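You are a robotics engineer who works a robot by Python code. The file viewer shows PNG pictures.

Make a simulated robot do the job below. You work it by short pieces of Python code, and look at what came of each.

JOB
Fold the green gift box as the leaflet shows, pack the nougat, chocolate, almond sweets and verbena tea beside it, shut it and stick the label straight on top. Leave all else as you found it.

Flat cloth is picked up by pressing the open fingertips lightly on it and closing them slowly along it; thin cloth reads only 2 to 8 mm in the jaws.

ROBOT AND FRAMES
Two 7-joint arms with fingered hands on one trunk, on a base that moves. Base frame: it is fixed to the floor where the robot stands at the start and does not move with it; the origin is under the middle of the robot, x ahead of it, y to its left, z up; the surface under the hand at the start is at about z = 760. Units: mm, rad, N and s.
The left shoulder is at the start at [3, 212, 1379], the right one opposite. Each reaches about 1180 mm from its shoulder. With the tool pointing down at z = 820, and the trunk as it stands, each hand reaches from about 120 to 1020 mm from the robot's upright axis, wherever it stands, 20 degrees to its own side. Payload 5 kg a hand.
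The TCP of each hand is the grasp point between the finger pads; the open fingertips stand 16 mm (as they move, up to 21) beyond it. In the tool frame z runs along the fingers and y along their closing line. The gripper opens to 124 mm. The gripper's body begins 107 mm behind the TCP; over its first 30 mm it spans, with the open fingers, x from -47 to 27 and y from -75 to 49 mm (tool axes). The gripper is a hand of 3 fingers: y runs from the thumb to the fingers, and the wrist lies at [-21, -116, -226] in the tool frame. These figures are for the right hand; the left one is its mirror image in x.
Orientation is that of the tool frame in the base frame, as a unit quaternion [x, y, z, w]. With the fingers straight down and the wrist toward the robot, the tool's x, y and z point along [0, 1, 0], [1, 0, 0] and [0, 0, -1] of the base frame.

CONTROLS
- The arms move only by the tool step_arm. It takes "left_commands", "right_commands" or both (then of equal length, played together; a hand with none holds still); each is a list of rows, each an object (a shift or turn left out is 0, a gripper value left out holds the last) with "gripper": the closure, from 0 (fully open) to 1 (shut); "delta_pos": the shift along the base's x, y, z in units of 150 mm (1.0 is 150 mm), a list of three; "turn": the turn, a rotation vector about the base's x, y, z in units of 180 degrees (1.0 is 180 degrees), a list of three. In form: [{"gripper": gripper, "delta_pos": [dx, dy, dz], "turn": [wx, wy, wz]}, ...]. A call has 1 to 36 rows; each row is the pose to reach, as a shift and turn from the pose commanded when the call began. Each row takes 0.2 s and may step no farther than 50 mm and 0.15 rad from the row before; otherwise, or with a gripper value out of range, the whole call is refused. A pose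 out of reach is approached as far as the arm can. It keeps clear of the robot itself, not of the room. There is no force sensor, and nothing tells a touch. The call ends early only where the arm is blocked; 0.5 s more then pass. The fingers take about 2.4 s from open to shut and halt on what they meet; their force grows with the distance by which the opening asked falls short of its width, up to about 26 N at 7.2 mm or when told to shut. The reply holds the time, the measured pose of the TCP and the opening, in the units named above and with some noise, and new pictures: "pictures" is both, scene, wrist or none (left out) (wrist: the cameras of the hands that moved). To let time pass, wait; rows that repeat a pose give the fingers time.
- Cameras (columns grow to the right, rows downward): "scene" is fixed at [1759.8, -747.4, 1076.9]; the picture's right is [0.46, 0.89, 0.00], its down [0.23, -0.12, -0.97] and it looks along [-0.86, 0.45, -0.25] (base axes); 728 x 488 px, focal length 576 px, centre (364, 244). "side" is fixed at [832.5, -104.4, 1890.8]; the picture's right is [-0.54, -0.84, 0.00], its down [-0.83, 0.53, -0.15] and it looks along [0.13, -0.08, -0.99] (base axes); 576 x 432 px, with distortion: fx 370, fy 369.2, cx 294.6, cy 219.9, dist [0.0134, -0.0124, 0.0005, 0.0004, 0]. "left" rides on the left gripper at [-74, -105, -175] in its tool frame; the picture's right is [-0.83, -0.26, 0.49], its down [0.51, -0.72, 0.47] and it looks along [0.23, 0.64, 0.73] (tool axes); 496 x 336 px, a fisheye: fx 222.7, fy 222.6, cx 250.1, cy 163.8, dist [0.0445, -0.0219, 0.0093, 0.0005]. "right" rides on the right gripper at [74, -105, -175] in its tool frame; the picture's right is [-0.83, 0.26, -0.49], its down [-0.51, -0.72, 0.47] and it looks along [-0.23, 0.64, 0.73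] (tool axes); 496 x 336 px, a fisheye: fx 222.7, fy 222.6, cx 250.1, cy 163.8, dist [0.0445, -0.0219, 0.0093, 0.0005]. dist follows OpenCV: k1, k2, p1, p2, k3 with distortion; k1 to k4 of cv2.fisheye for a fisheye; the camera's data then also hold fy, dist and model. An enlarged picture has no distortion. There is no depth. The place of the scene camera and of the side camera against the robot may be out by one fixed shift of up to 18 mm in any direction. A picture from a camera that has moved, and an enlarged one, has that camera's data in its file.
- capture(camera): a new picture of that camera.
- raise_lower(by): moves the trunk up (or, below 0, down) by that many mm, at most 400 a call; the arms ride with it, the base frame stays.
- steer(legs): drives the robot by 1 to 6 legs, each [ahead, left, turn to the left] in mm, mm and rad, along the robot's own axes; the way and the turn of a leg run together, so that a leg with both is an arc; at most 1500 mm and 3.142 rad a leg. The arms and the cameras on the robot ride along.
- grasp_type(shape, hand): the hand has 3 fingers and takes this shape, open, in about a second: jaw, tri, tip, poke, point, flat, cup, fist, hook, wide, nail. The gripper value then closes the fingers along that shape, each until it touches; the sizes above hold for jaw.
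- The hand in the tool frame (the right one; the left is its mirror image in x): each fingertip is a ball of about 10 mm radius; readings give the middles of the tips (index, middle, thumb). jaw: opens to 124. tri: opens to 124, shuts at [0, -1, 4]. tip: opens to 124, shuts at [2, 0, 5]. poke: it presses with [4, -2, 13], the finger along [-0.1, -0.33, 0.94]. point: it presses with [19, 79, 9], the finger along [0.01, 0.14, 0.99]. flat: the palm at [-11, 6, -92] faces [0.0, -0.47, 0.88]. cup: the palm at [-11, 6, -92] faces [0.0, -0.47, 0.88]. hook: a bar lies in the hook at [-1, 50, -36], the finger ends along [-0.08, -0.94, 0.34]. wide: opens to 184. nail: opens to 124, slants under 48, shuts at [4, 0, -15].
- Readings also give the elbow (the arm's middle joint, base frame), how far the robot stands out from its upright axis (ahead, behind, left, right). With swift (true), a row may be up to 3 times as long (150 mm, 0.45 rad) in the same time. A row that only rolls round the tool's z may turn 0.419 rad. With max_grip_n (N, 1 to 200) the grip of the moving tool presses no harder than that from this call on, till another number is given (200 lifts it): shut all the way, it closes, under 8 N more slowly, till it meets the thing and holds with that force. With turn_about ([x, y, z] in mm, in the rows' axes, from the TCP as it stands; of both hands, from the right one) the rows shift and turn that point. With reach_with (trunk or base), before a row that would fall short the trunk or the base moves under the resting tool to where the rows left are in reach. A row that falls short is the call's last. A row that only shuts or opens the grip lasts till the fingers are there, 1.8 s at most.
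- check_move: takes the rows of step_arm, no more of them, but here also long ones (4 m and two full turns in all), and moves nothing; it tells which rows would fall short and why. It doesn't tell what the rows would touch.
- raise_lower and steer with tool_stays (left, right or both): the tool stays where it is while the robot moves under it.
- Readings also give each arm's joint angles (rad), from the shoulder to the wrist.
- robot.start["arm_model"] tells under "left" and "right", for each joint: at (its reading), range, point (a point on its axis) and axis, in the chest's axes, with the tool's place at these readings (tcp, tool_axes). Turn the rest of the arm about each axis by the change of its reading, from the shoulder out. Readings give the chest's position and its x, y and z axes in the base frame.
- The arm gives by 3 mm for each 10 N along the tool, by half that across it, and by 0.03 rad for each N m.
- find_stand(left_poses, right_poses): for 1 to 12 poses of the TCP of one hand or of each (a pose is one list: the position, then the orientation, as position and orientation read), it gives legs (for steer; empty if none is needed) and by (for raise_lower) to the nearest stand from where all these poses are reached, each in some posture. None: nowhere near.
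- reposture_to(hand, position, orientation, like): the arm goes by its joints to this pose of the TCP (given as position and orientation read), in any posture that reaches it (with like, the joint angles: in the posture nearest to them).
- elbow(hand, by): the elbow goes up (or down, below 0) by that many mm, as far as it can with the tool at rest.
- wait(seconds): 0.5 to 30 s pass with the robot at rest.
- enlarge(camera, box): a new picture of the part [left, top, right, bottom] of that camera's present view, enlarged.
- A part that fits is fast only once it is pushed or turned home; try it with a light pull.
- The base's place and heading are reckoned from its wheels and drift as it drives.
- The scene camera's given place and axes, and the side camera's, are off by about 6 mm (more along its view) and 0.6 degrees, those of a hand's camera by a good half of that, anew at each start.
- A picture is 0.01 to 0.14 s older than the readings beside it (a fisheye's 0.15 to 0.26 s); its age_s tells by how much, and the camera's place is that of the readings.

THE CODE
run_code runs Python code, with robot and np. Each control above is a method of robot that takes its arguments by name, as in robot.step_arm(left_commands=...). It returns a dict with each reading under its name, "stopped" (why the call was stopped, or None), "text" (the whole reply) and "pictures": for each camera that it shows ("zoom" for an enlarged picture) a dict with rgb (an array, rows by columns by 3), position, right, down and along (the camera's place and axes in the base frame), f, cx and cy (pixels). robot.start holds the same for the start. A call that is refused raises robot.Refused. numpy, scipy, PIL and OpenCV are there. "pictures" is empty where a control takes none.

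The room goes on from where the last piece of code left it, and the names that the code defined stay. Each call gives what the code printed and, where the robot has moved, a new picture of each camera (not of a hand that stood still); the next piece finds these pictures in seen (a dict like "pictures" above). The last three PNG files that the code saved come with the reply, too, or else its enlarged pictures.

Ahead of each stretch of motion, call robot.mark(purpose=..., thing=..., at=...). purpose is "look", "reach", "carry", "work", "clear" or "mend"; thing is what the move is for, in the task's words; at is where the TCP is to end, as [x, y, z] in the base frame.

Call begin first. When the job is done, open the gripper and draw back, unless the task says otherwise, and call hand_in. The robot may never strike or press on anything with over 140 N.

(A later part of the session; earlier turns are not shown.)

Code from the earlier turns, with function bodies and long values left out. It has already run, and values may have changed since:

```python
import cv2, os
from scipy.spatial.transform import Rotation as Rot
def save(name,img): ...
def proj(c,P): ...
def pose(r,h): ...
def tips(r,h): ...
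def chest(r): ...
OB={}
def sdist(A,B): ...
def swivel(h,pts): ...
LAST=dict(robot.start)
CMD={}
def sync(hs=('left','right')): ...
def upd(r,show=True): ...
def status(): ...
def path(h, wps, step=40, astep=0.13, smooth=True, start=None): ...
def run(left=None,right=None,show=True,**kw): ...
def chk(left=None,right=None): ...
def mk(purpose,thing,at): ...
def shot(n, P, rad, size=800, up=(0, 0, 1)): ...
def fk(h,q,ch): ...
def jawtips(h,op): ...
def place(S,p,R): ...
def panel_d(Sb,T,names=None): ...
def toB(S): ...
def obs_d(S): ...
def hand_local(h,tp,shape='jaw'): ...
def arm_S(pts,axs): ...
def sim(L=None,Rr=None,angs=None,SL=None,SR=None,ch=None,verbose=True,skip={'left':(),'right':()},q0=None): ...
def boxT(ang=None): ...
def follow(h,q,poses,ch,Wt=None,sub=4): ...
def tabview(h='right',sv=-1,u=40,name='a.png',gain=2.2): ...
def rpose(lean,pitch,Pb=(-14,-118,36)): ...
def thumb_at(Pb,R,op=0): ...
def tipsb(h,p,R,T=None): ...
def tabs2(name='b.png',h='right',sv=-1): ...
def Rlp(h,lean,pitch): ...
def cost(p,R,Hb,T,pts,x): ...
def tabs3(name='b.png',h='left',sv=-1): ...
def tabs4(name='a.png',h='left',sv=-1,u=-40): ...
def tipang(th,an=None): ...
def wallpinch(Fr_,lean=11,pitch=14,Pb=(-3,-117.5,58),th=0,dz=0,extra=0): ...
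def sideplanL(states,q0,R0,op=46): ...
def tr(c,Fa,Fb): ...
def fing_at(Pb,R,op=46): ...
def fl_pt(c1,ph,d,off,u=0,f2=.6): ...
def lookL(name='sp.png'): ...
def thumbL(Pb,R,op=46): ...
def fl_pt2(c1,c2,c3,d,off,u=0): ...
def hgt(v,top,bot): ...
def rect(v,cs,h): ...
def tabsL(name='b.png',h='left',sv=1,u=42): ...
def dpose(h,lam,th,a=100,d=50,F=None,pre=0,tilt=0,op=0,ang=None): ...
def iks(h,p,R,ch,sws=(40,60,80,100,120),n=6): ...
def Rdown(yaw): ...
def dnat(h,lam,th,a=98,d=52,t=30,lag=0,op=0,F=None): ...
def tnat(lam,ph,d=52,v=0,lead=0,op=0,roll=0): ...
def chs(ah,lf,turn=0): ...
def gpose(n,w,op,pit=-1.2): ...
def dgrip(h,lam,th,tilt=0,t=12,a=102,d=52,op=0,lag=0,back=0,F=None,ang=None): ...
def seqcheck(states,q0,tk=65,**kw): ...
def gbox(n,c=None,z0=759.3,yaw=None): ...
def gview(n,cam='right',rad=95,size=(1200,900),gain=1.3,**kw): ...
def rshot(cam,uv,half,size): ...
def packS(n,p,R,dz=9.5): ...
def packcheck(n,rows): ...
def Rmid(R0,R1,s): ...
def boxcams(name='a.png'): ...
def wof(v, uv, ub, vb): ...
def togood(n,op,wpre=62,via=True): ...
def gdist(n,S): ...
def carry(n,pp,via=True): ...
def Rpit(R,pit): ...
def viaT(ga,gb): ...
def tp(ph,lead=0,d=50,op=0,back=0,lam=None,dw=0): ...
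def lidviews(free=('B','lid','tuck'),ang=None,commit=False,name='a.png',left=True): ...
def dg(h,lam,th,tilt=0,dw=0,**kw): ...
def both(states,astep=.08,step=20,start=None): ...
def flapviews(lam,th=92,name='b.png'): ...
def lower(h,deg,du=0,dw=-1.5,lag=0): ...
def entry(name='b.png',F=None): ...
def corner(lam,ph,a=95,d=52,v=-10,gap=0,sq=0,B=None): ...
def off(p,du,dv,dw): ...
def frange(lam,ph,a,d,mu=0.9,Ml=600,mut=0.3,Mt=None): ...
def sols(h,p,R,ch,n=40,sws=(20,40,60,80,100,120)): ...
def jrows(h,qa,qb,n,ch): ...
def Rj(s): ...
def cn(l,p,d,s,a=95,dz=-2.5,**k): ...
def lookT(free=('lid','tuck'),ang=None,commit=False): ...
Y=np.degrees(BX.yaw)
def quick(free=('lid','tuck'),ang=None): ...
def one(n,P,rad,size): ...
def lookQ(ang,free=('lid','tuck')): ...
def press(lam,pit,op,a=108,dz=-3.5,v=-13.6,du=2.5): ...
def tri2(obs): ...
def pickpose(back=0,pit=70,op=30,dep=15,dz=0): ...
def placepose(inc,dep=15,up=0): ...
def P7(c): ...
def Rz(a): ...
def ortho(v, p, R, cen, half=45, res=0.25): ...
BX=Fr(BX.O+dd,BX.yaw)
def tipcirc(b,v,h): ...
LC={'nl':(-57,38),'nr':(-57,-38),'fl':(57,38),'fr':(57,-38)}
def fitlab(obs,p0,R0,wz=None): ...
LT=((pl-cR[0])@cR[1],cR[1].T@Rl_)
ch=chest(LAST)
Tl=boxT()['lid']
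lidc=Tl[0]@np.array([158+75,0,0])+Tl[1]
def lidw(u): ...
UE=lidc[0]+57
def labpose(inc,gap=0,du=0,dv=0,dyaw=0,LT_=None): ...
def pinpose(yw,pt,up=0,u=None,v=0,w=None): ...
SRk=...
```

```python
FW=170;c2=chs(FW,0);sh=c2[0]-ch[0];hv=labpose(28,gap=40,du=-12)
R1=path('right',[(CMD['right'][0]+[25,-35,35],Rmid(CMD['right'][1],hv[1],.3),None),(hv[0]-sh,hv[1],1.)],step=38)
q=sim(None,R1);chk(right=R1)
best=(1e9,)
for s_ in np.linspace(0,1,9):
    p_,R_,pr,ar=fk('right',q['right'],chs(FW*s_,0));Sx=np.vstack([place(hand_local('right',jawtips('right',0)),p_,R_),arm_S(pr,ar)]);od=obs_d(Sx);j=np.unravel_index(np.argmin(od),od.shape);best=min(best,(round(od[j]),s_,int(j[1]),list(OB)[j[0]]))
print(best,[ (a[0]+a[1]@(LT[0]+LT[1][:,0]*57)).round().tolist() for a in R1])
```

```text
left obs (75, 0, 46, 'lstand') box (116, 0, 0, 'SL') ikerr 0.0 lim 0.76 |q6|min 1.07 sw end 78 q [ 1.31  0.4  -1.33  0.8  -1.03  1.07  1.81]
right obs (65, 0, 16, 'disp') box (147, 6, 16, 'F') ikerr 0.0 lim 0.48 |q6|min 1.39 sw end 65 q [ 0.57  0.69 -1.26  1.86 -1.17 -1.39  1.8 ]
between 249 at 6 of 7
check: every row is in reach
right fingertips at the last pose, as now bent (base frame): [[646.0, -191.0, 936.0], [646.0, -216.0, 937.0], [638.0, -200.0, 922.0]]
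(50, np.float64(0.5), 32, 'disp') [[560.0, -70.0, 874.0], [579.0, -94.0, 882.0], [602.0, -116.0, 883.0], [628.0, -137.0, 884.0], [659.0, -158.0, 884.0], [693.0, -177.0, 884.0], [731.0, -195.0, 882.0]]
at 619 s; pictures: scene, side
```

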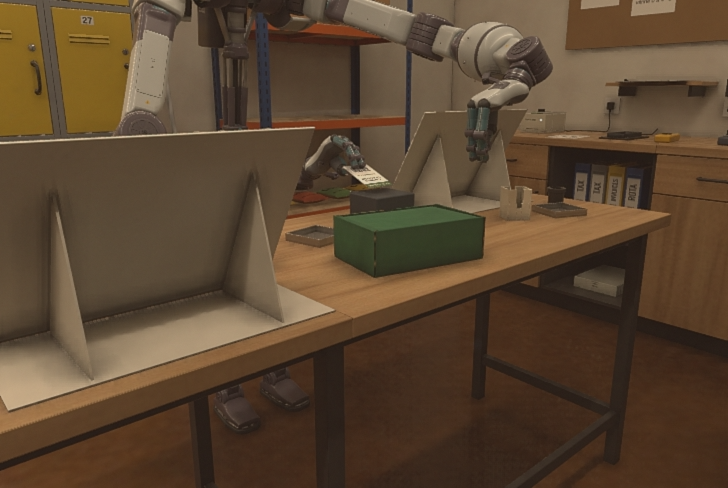

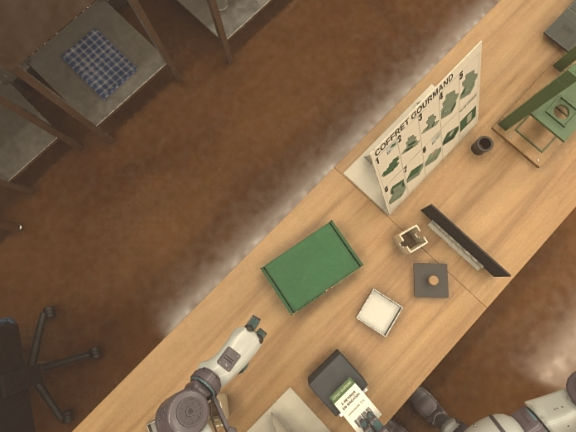

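```python
mk('carry','label',labpose(28)[0])
PRE2=shot('side',pose(LAST,'left')[0]+pose(LAST,'left')[1]@[0,20,-50],90,size=(800,800));preL=pose(LAST,'left')
r=run(right=R1,max_grip_n=9)
if not r['stopped']:
    r=robot.steer(legs=[[FW,0,0]],tool_stays='left');sync();upd(r,False);sync();status();print(r['robot x, y, heading'],r['stopped'])
pR,RR=pose(LAST,'right');pl=pR+RR@LT[0];Rl_=RR@LT[1]
v=shot('scene',pl,90,size=(900,900));vs=shot('side',pl,90,size=(900,900))
def labov(c,pl,Rl_,g=1.1):
    b=np.clip(c['rgb']*g,0,255).astype(np.uint8)
    for k in LC:
        uv=proj(c,(pl+Rl_@np.array([*LC[k],0.]))[None])[0];cv2.circle(b,tuple(int(x) for x in uv),3,(255,0,0),-1);print(k,uv.round(),end=' ')
    print();return b
save('a.png',np.hstack([labov(v,pl,Rl_,1.3),labov(vs,pl,Rl_)]))
```

```text
left jaw tcp(box) [-58.55 211.67 183.2 ] err [ 0.66 -1.42 -0.6 ] [-0.23  0.06 -0.15] open 0.0 sw 77 (75, 'lstand')
    tips(tool) [[-8.8, 5.3, 5.4], [16.6, 2.7, 3.3], [1.2, -6.6, 3.8]] box [[-64.6, 202.6, 179.3], [-41.9, 214.4, 180.2], [-59.5, 217.3, 178.0]] q [1.312, 0.394, -1.325, 0.794, -1.026, 1.072, 1.812]
right jaw tcp(box) [-214.3   -41.41  170.7 ] err [-1.1  -1.64  0.21] [ 0.01 -0.43 -0.01] open 0.0 sw 65 (93, 'disp')
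    tips(tool) [[8.3, 7.4, 4.8], [-15.1, 8.3, 5.1], [-0.2, -9.0, 2.6]] box [[-206.9, -33.1, 175.4], [-206.2, -56.5, 176.2], [-215.7, -41.7, 161.4]] q [0.569, 0.689, -1.267, 1.862, -1.182, -1.4, 1.806]
left jaw tcp(box) [-52.65 215.2  188.1 ] err [0. 0. 0.] [0. 0. 0.] open 0.0 sw 84 (97, 'lstand')
    tips(tool) [[-8.8, 5.3, 5.4], [16.6, 2.7, 3.3], [1.2, -6.6, 3.8]] box [[-58.7, 206.1, 184.2], [-36.0, 218.0, 185.1], [-53.6, 220.8, 182.9]] q [1.243, 0.754, -1.422, 1.527, -1.168, 0.794, 2.154]
right jaw tcp(box) [-43.22  -2.16 170.7 ] err [0. 0. 0.] [0. 0. 0.] open 0.0 sw 65 (49, 'disp')
    tips(tool) [[8.3, 7.4, 4.8], [-16.3, 7.8, 5.0], [-0.2, -9.0, 2.6]] box [[-35.8, 6.2, 175.4], [-35.4, -18.4, 175.8], [-44.6, -2.4, 161.4]] q [0.569, 0.689, -1.267, 1.864, -1.182, -1.4, 1.806]
[158.9, -173.7, 0.239] None
nl [466. 282.] nr [156. 306.] fl [753. 598.] fr [432. 637.] 
nl [263. 709.] nr [652. 708.] fl [257. 204.] fr [627. 205.]
at 633 s; pictures: scene, right, left, side, a.png
```

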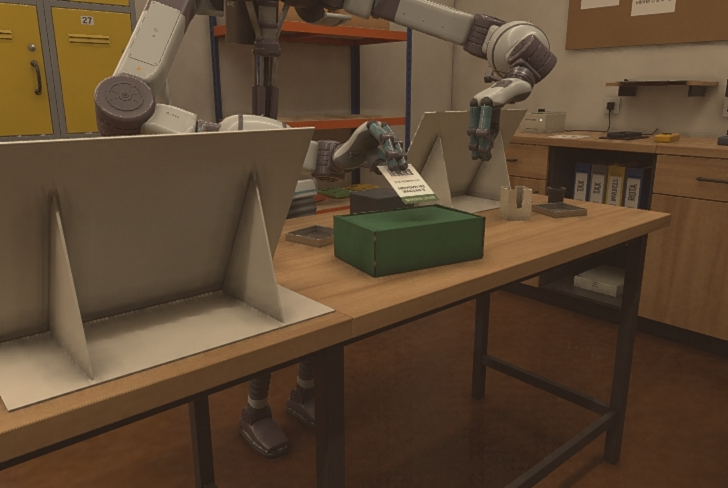

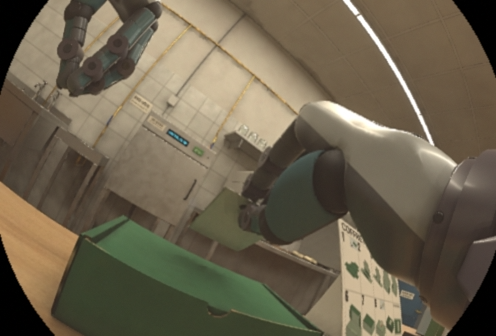

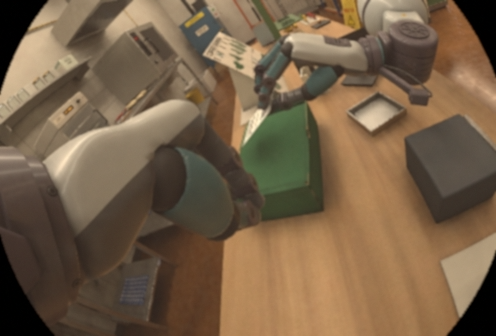

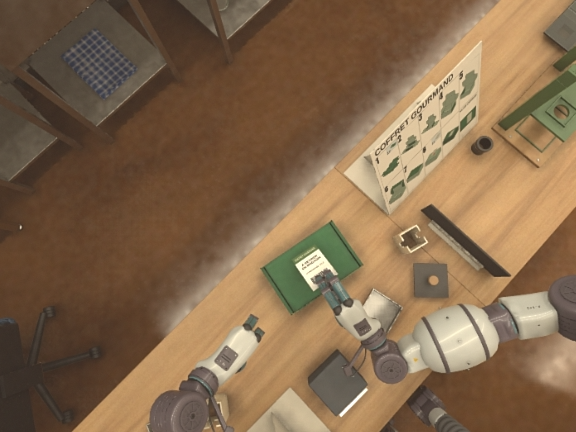

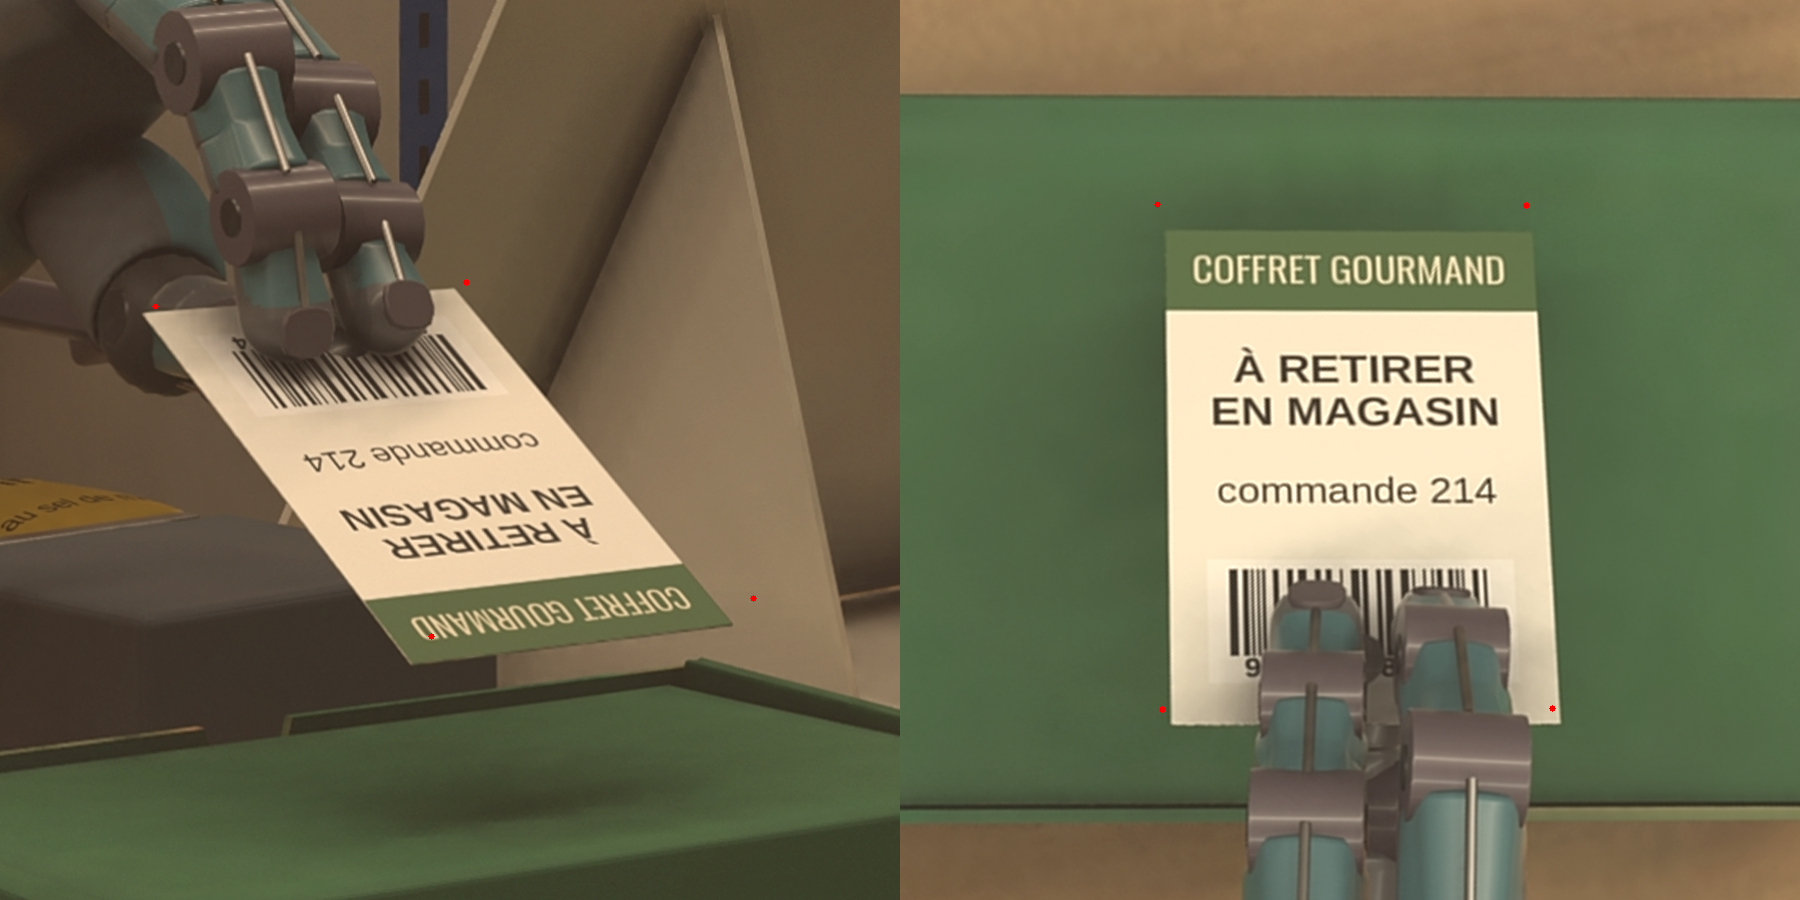

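```python
obs=[(v,{'nr':(143,313),'nl':(455,289),'fr':(412,665),'fl':(733,625)},1),(vs,{'fl':(265,230),'fr':(633,232),'nr':(661,723),'nl':(271,724)},1)]
pl,Rl_=fitlab(obs,pl,Rl_)
def labinfo(pl,Rl_):
    Rb=BX.R.T@Rl_;print('centre',BX.b(pl),'far',BX.b(pl+Rl_[:,0]*57),'yaw %.2f incl %.1f roll %.1f'%(np.degrees(np.arctan2(-Rb[0,1],Rb[1,1])),np.degrees(np.arcsin(-Rb[2,0])),np.degrees(np.arcsin(Rb[2,1]))))
labinfo(pl,Rl_)
cR=CMD['right'];LT=((pl-cR[0])@cR[1],cR[1].T@Rl_);print(LT[0],LT[1].round(3))
mk('reach','label',pinpose(-65,18)[0])
r=robot.grasp_type(shape='poke',hand='left');upd(r,False);CMD['left'][2]=0.0;status()
pL,RL=pose(LAST,'left')
a=shot('scene',pL+RL@[0,0,-30],90,size=(900,900));b=shot('side',pL+RL@[0,0,-30],90,size=(900,900))
save('a.png',np.hstack([tipcirc(np.clip(a['rgb']*1.5,0,255).astype(np.uint8),a,'left'),tipcirc(np.clip(b['rgb']*1.2,0,255).astype(np.uint8),b,'left')]))
```

```text
res [-0.   0.1 -0.4 -0.  -0.3 -0.1 -0.3 -0.1 -0.1 -0.  -0.3 -0.1 -0.3 -0.2 -0.1 -0.3]
centre [ -4.26  -1.47 146.71] far [ 45.09  -1.5  118.18] yaw -0.05 incl 30.0 roll 0.0
[ 0.79 -5.5  45.42] [[ 0.    1.   -0.01]
 [-0.09  0.01  1.  ]
 [ 1.   -0.    0.09]]
left poke tcp(box) [-52.14 215.59 187.9 ] err [ 0.51  0.39 -0.2 ] [ 0.03 -0.12 -0.12] open 0.0 sw 84 (97, 'lstand')
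    tips(tool) [[-2.8, 6.3, 6.4], [13.3, -3.2, -50.7], [-15.1, -2.7, -44.3]] box [[-52.2, 207.5, 183.1], [-43.9, 233.9, 236.4], [-69.9, 221.9, 230.8]] q [1.243, 0.754, -1.421, 1.527, -1.168, 0.796, 2.152]
right jaw tcp(box) [-42.81  -1.97 170.5 ] err [ 0.41  0.19 -0.2 ] [0. 0. 0.] open 0.0 sw 65 (48, 'disp')
    tips(tool) [[8.3, 7.4, 4.8], [-16.3, 7.8, 5.0], [-0.2, -9.0, 2.6]] box [[-35.4, 6.4, 175.2], [-35.0, -18.2, 175.6], [-44.2, -2.2, 161.2]] q [0.569, 0.689, -1.267, 1.864, -1.182, -1.4, 1.806]
at 636 s; pictures: scene, side, a.png
```

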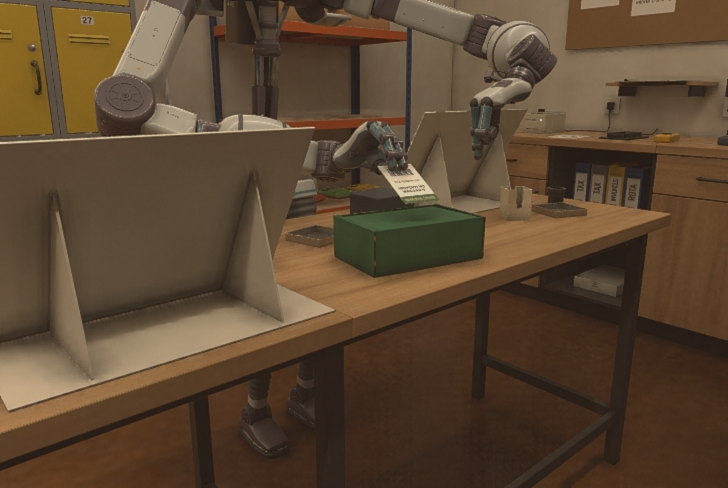

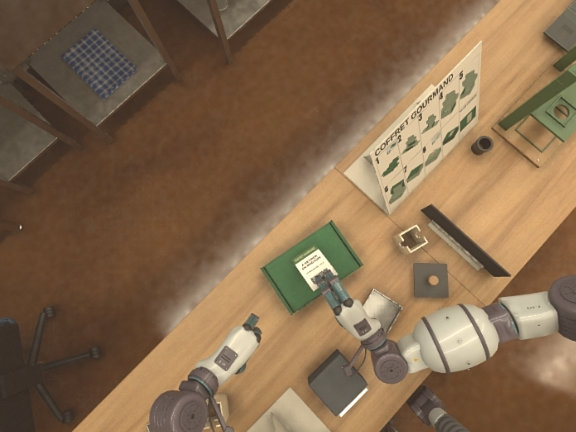

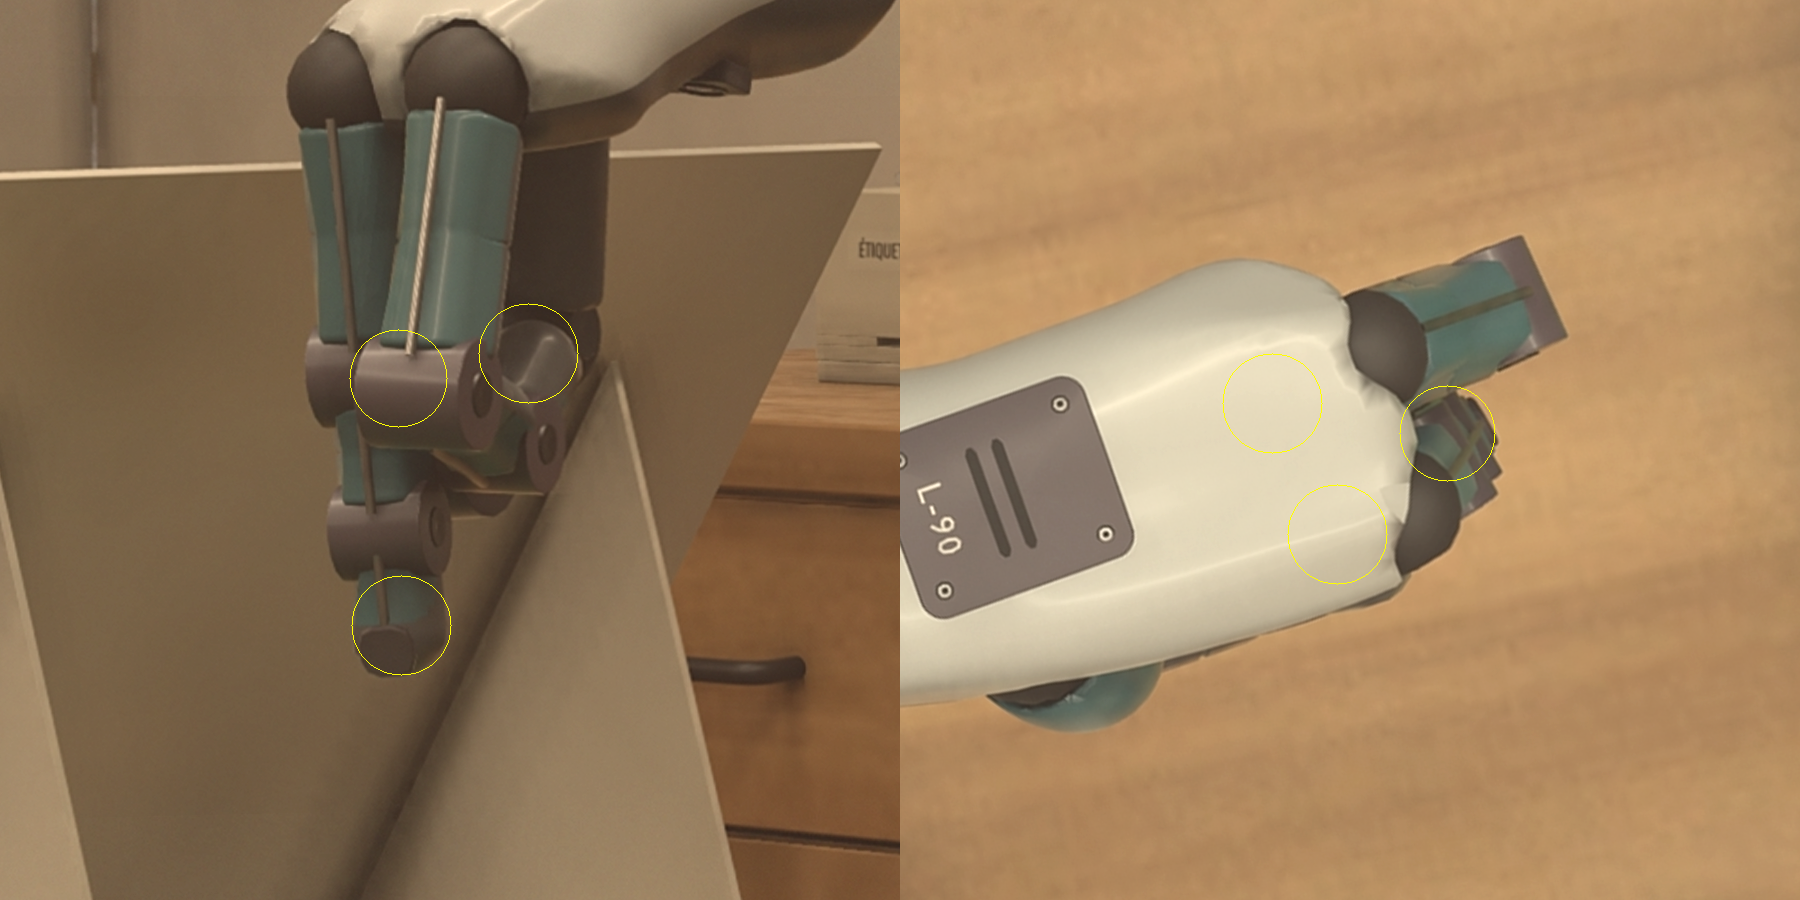

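```python
ch=chest(LAST);INC=31;TI=np.array([-2.8,6.3,6.4])
def fin(u,v,w,yw=-66,pt=24):
    R=Rpit(Rdown(Y+yw),pt);return [BX.w([u,v,w])-R@TI,R,0.0]
def pinc(s,inc): t=np.radians(inc);return UE-s*np.cos(t)+9.5*np.sin(t),lidw(UE)+s*np.sin(t)+9.5*np.cos(t)
pu,pw=pinc(17,INC);print(pu,pw)
Lr=path('left',[fin(20,100,165),fin(pu+3,15,pw+32),fin(pu+1,0,pw+16)],step=38)
Rr=path('right',[labpose(INC,gap=15),labpose(INC,gap=4)],step=8)
q=sim(Lr,Rr,skip={'left':(),'right':()});chk(left=Lr,right=Rr);print(len(Lr),len(Rr))
```

```text
47.89896745858299 100.08275973432575
left obs (42, 6, 43, 'lstand') box (23, 6, 0, 'lid') ikerr 0.0 lim 0.75 |q6|min 0.59 sw end 73 q [ 1.12  0.35 -1.36  1.19 -1.13  0.59  2.02]
right obs (23, 4, 32, 'disp') box (38, 4, 18, 'lid') ikerr 0.0 lim 0.62 |q6|min 1.37 sw end 66 q [ 0.57  0.66 -1.27  1.78 -1.18 -1.37  1.86]
between 28 at 6 of 7
check: every row is in reach
left fingertips at the last pose, as now bent (base frame): [[901.0, -153.0, 877.0], [901.0, -117.0, 924.0], [877.0, -133.0, 919.0]]
right fingertips at the last pose, as now bent (base frame): [[829.0, -148.0, 909.0], [830.0, -172.0, 910.0], [821.0, -156.0, 895.0]]
7 5
at 636 s; pictures: scene, side
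```

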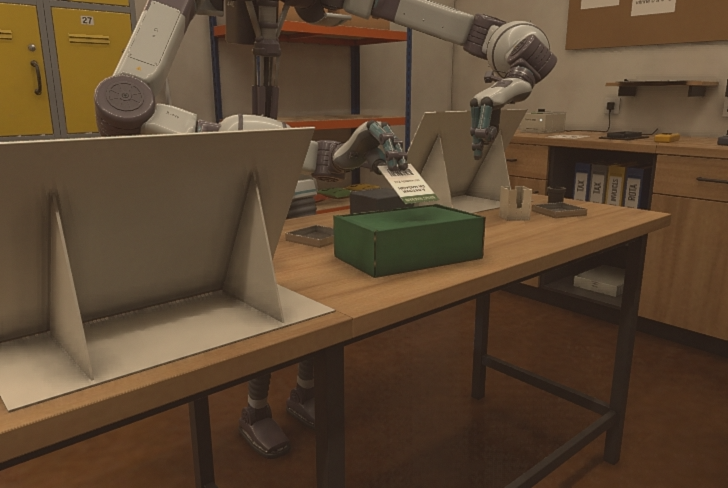

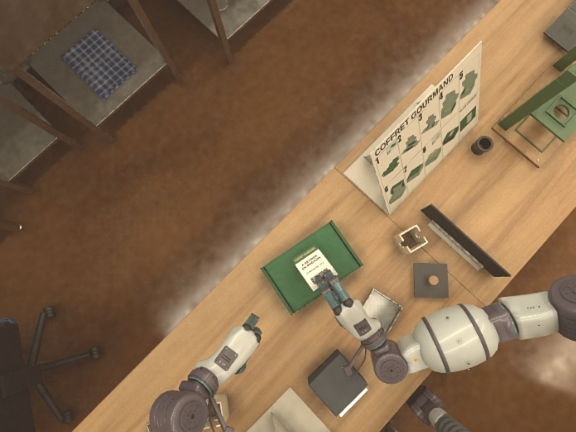

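```python
mk('carry','label',labpose(INC)[0])
r=run(left=Lr,right=Rr)
pl=CMD['right'][0]+CMD['right'][1]@LT[0];Rl_=CMD['right'][1]@LT[1]
v=shot('scene',pl,90,size=(900,900));vs=shot('side',pl,90,size=(900,900))
save('a.png',np.hstack([tipcirc(labov(v,pl,Rl_,1.3),v,'left'),tipcirc(labov(vs,pl,Rl_),vs,'left')]))
vl=one('left',BX.w([20,0,95]),90,(900,900));vr=one('right',BX.w([20,0,95]),90,(900,900))
save('b.png',np.hstack([labov(vl,pl,Rl_,1.3),labov(vr,pl,Rl_,1.3)]))
```

```text
left poke tcp(box) [ 50.04   9.3  118.4 ] err [ 1.99  0.53 -0.97] [ 0.13 -0.21 -0.06] open 0.0 sw 73 (38, 'lstand')
    tips(tool) [[-4.0, 0.8, 3.8], [12.8, -3.8, -55.9], [-8.0, -3.7, -50.2]] box [[47.3, 5.6, 115.2], [50.9, 38.3, 168.0], [32.9, 27.7, 162.7]] q [1.121, 0.346, -1.365, 1.18, -1.122, 0.59, 2.007]
right jaw tcp(box) [-27.67  -0.8  145.4 ] err [ 2.15 -0.09  4.21] [ 0.3  -0.44 -0.17] open 0.0 sw 65 (26, 'disp')
    tips(tool) [[8.3, 7.4, 4.8], [-16.3, 7.8, 5.0], [-0.2, -9.0, 2.6]] box [[-20.2, 7.5, 150.0], [-19.8, -17.1, 150.4], [-29.2, -1.0, 136.2]] q [0.565, 0.661, -1.26, 1.784, -1.19, -1.372, 1.857]
nl [469. 260.] nr [159. 290.] fl [748. 614.] fr [429. 660.] 
nl [263. 700.] nr [654. 699.] fl [257. 214.] fr [626. 215.] 
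nl [617. 350.] nr [653.  18.] fl [275. 656.] fr [359. 376.] 
nl [476. 123.] nr [879. 362.] fl [251. 367.] fr [540. 512.]
at 638 s; pictures: scene, right, left, side, a.png, b.png
```

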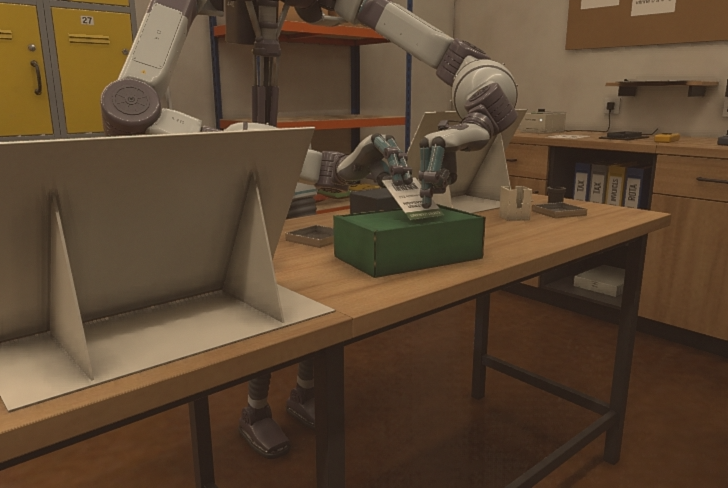

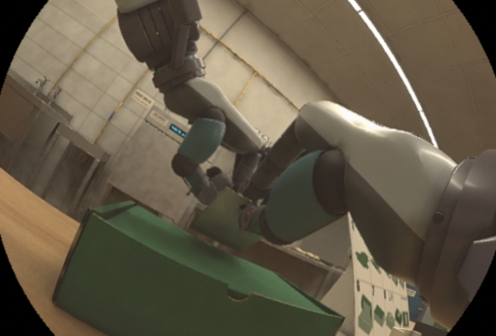

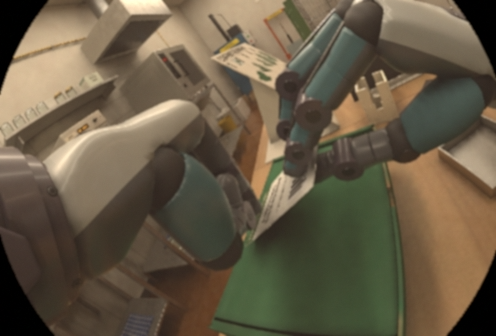

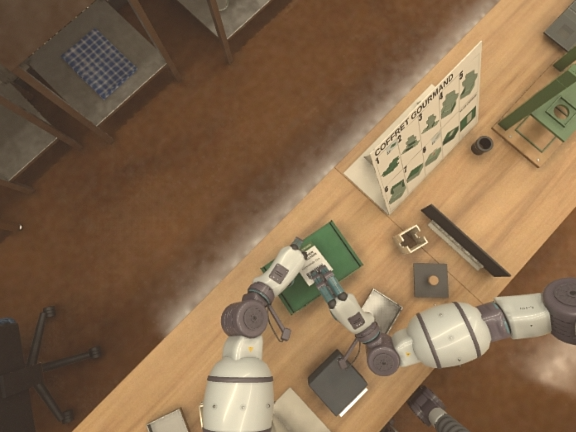

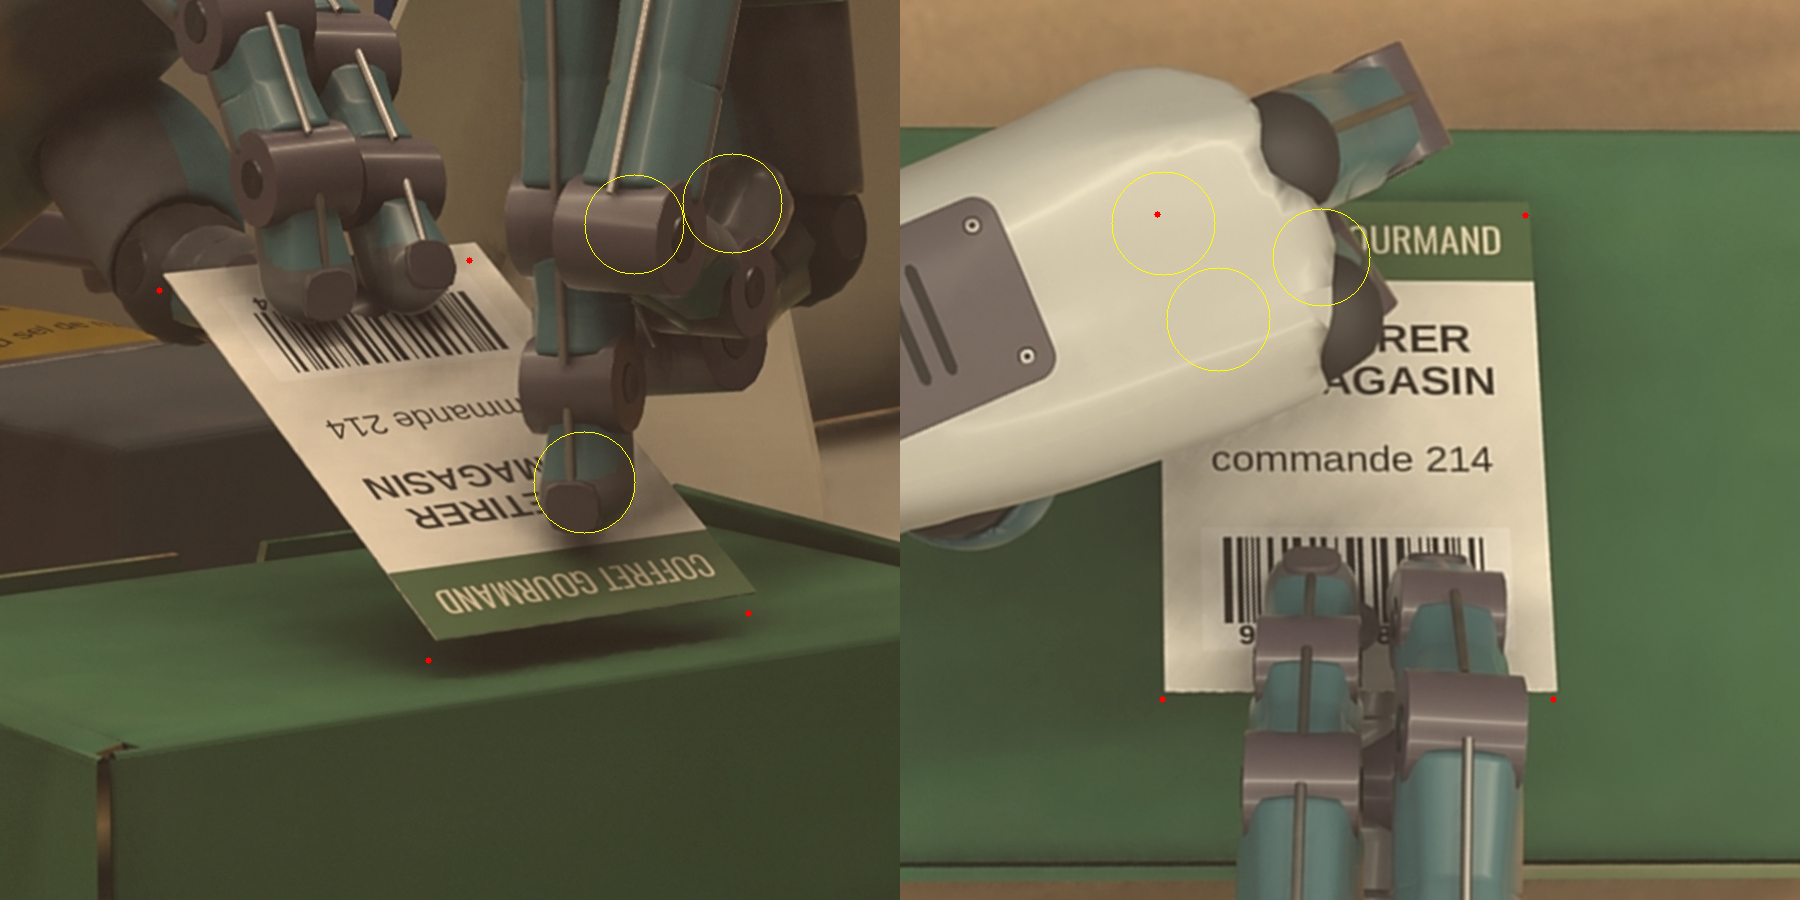

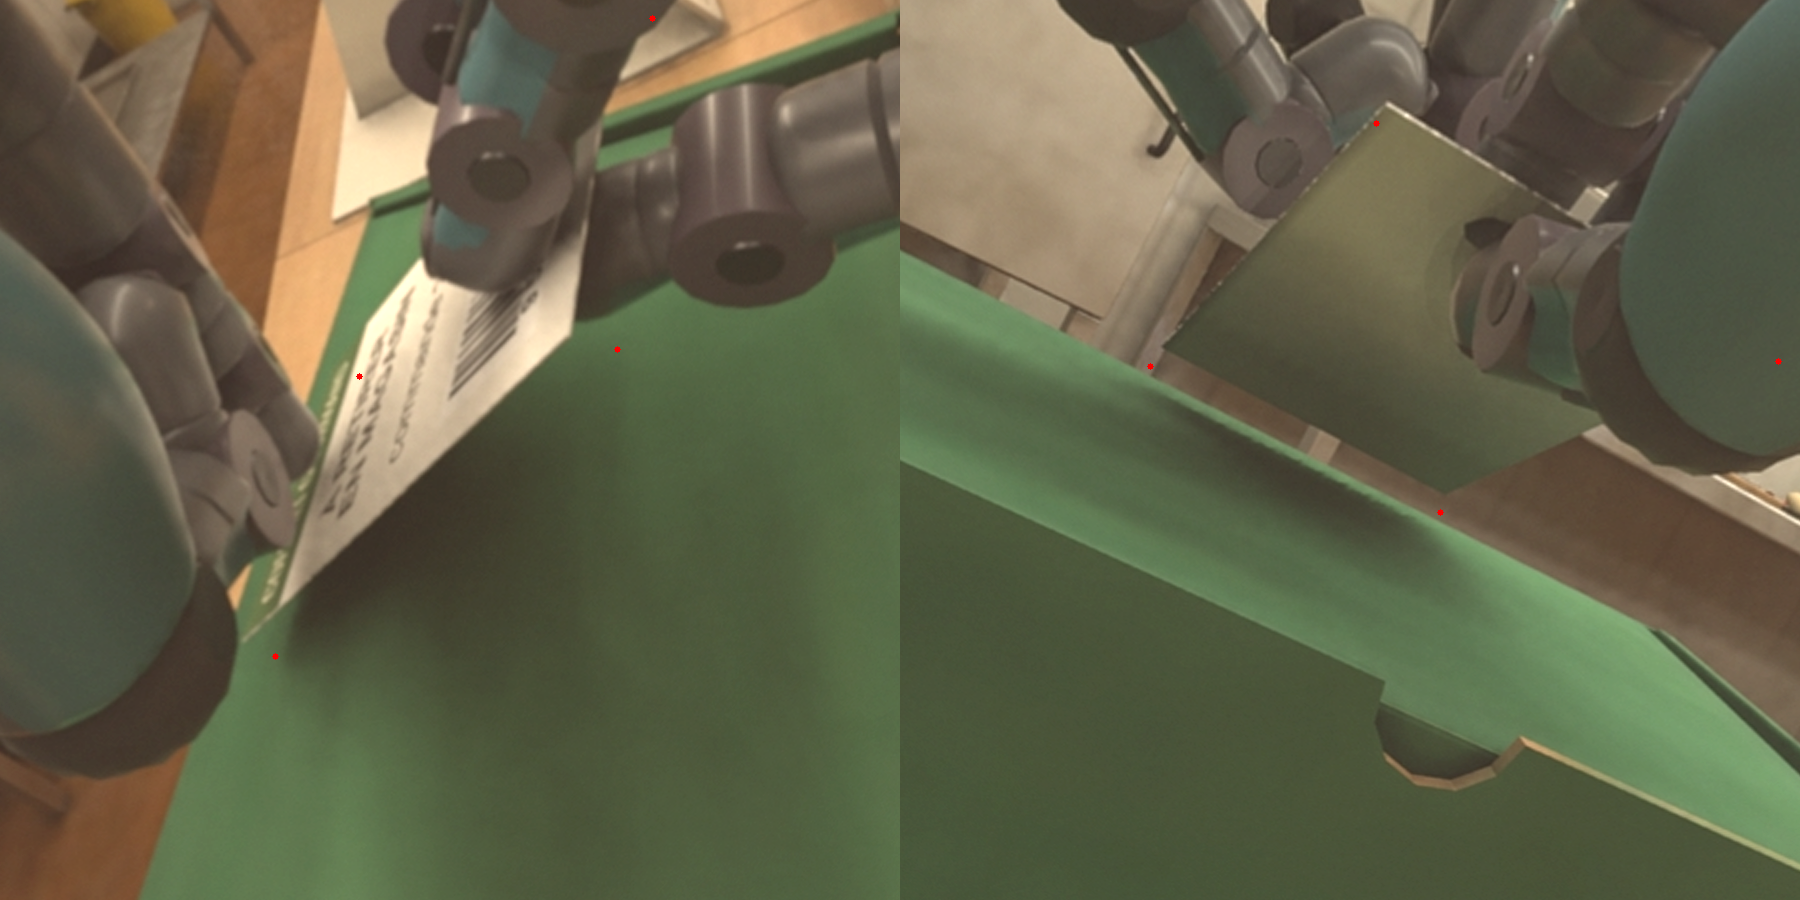

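```python
obs=[(v,{'nr':(163,273),'nl':(476,243),'fr':(436,640),'fl':(756,594)},1),(vs,{'fr':(629,203),'nr':(658,691),'nl':(265,692)},1)]
pl,Rl_=fitlab(obs,pl,Rl_);labinfo(pl,Rl_)
cR=CMD['right'];LT=((pl-cR[0])@cR[1],cR[1].T@Rl_);print(LT[0])
tl=tips(LAST,'left')[0];cL=CMD['left'];TI=(tl-cL[0])@cL[1];print('TI',TI)
pu,pw=pinc(17,INC)
Rr=[labpose(INC,gap=3),labpose(INC,gap=-0.5),labpose(INC,gap=-0.5),labpose(INC,gap=-0.5)]
Lr=[fin(pu,2,pw+11),fin(pu,0,pw+6),fin(pu,0,pw+1),fin(pu,0,pw-3)]
mk('work','label',Lr[-1][0])
r=run(left=Lr,right=Rr)
pl=CMD['right'][0]+CMD['right'][1]@LT[0];Rl_=CMD['right'][1]@LT[1]
v=shot('scene',pl,90,size=(900,900));vs=shot('side',pl,90,size=(900,900))
save('a.png',np.hstack([tipcirc(labov(v,pl,Rl_,1.3),v,'left'),tipcirc(labov(vs,pl,Rl_),vs,'left')]))
vl=one('left',BX.w([20,0,95]),90,(900,900));vr=one('right',BX.w([20,0,95]),90,(900,900))
save('b.png',np.clip(np.hstack([vl['rgb']*1.3,vr['rgb']*1.3]),0,255).astype(np.uint8))
```

```text
res [ 0.1  0.1 -0.5  0.  -0.2 -0.  -0.2 -0.1 -0.2 -0.  -0.3 -0.2 -0.2 -0.3]
centre [ 10.84  -0.14 120.66] far [59.89 -0.09 91.62] yaw 0.01 incl 30.6 roll 0.1
[ 0.62 -0.87 45.55]
TI [-1.96  0.69  4.83]
left poke tcp(box) [ 50.39   3.89 103.4 ] err [1.76 0.72 2.19] [ 0.02 -0.23 -0.06] open 0.0 sw 72 (28, 'lstand')
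    tips(tool) [[-4.0, 0.8, 3.8], [12.8, -3.8, -55.9], [-8.0, -3.7, -50.2]] box [[47.7, 0.2, 100.2], [51.3, 33.0, 152.9], [33.2, 22.4, 147.7]] q [1.101, 0.323, -1.356, 1.145, -1.115, 0.59, 1.974]
right jaw tcp(box) [-29.69  -1.34 135.2 ] err [ 2.12 -0.8   2.36] [ 0.09 -0.29 -0.16] open 0.0 sw 65 (17, 'disp')
    tips(tool) [[8.3, 7.4, 4.8], [-16.3, 7.8, 5.0], [-0.2, -9.0, 2.6]] box [[-22.1, 7.0, 139.7], [-21.8, -17.6, 140.2], [-31.3, -1.6, 126.0]] q [0.559, 0.656, -1.26, 1.772, -1.19, -1.368, 1.861]
nl [469. 259.] nr [159. 290.] fl [748. 614.] fr [429. 661.] 
nl [263. 700.] nr [654. 699.] fl [257. 214.] fr [626. 215.]
at 639 s; pictures: scene, right, left, side, a.png, b.png
```

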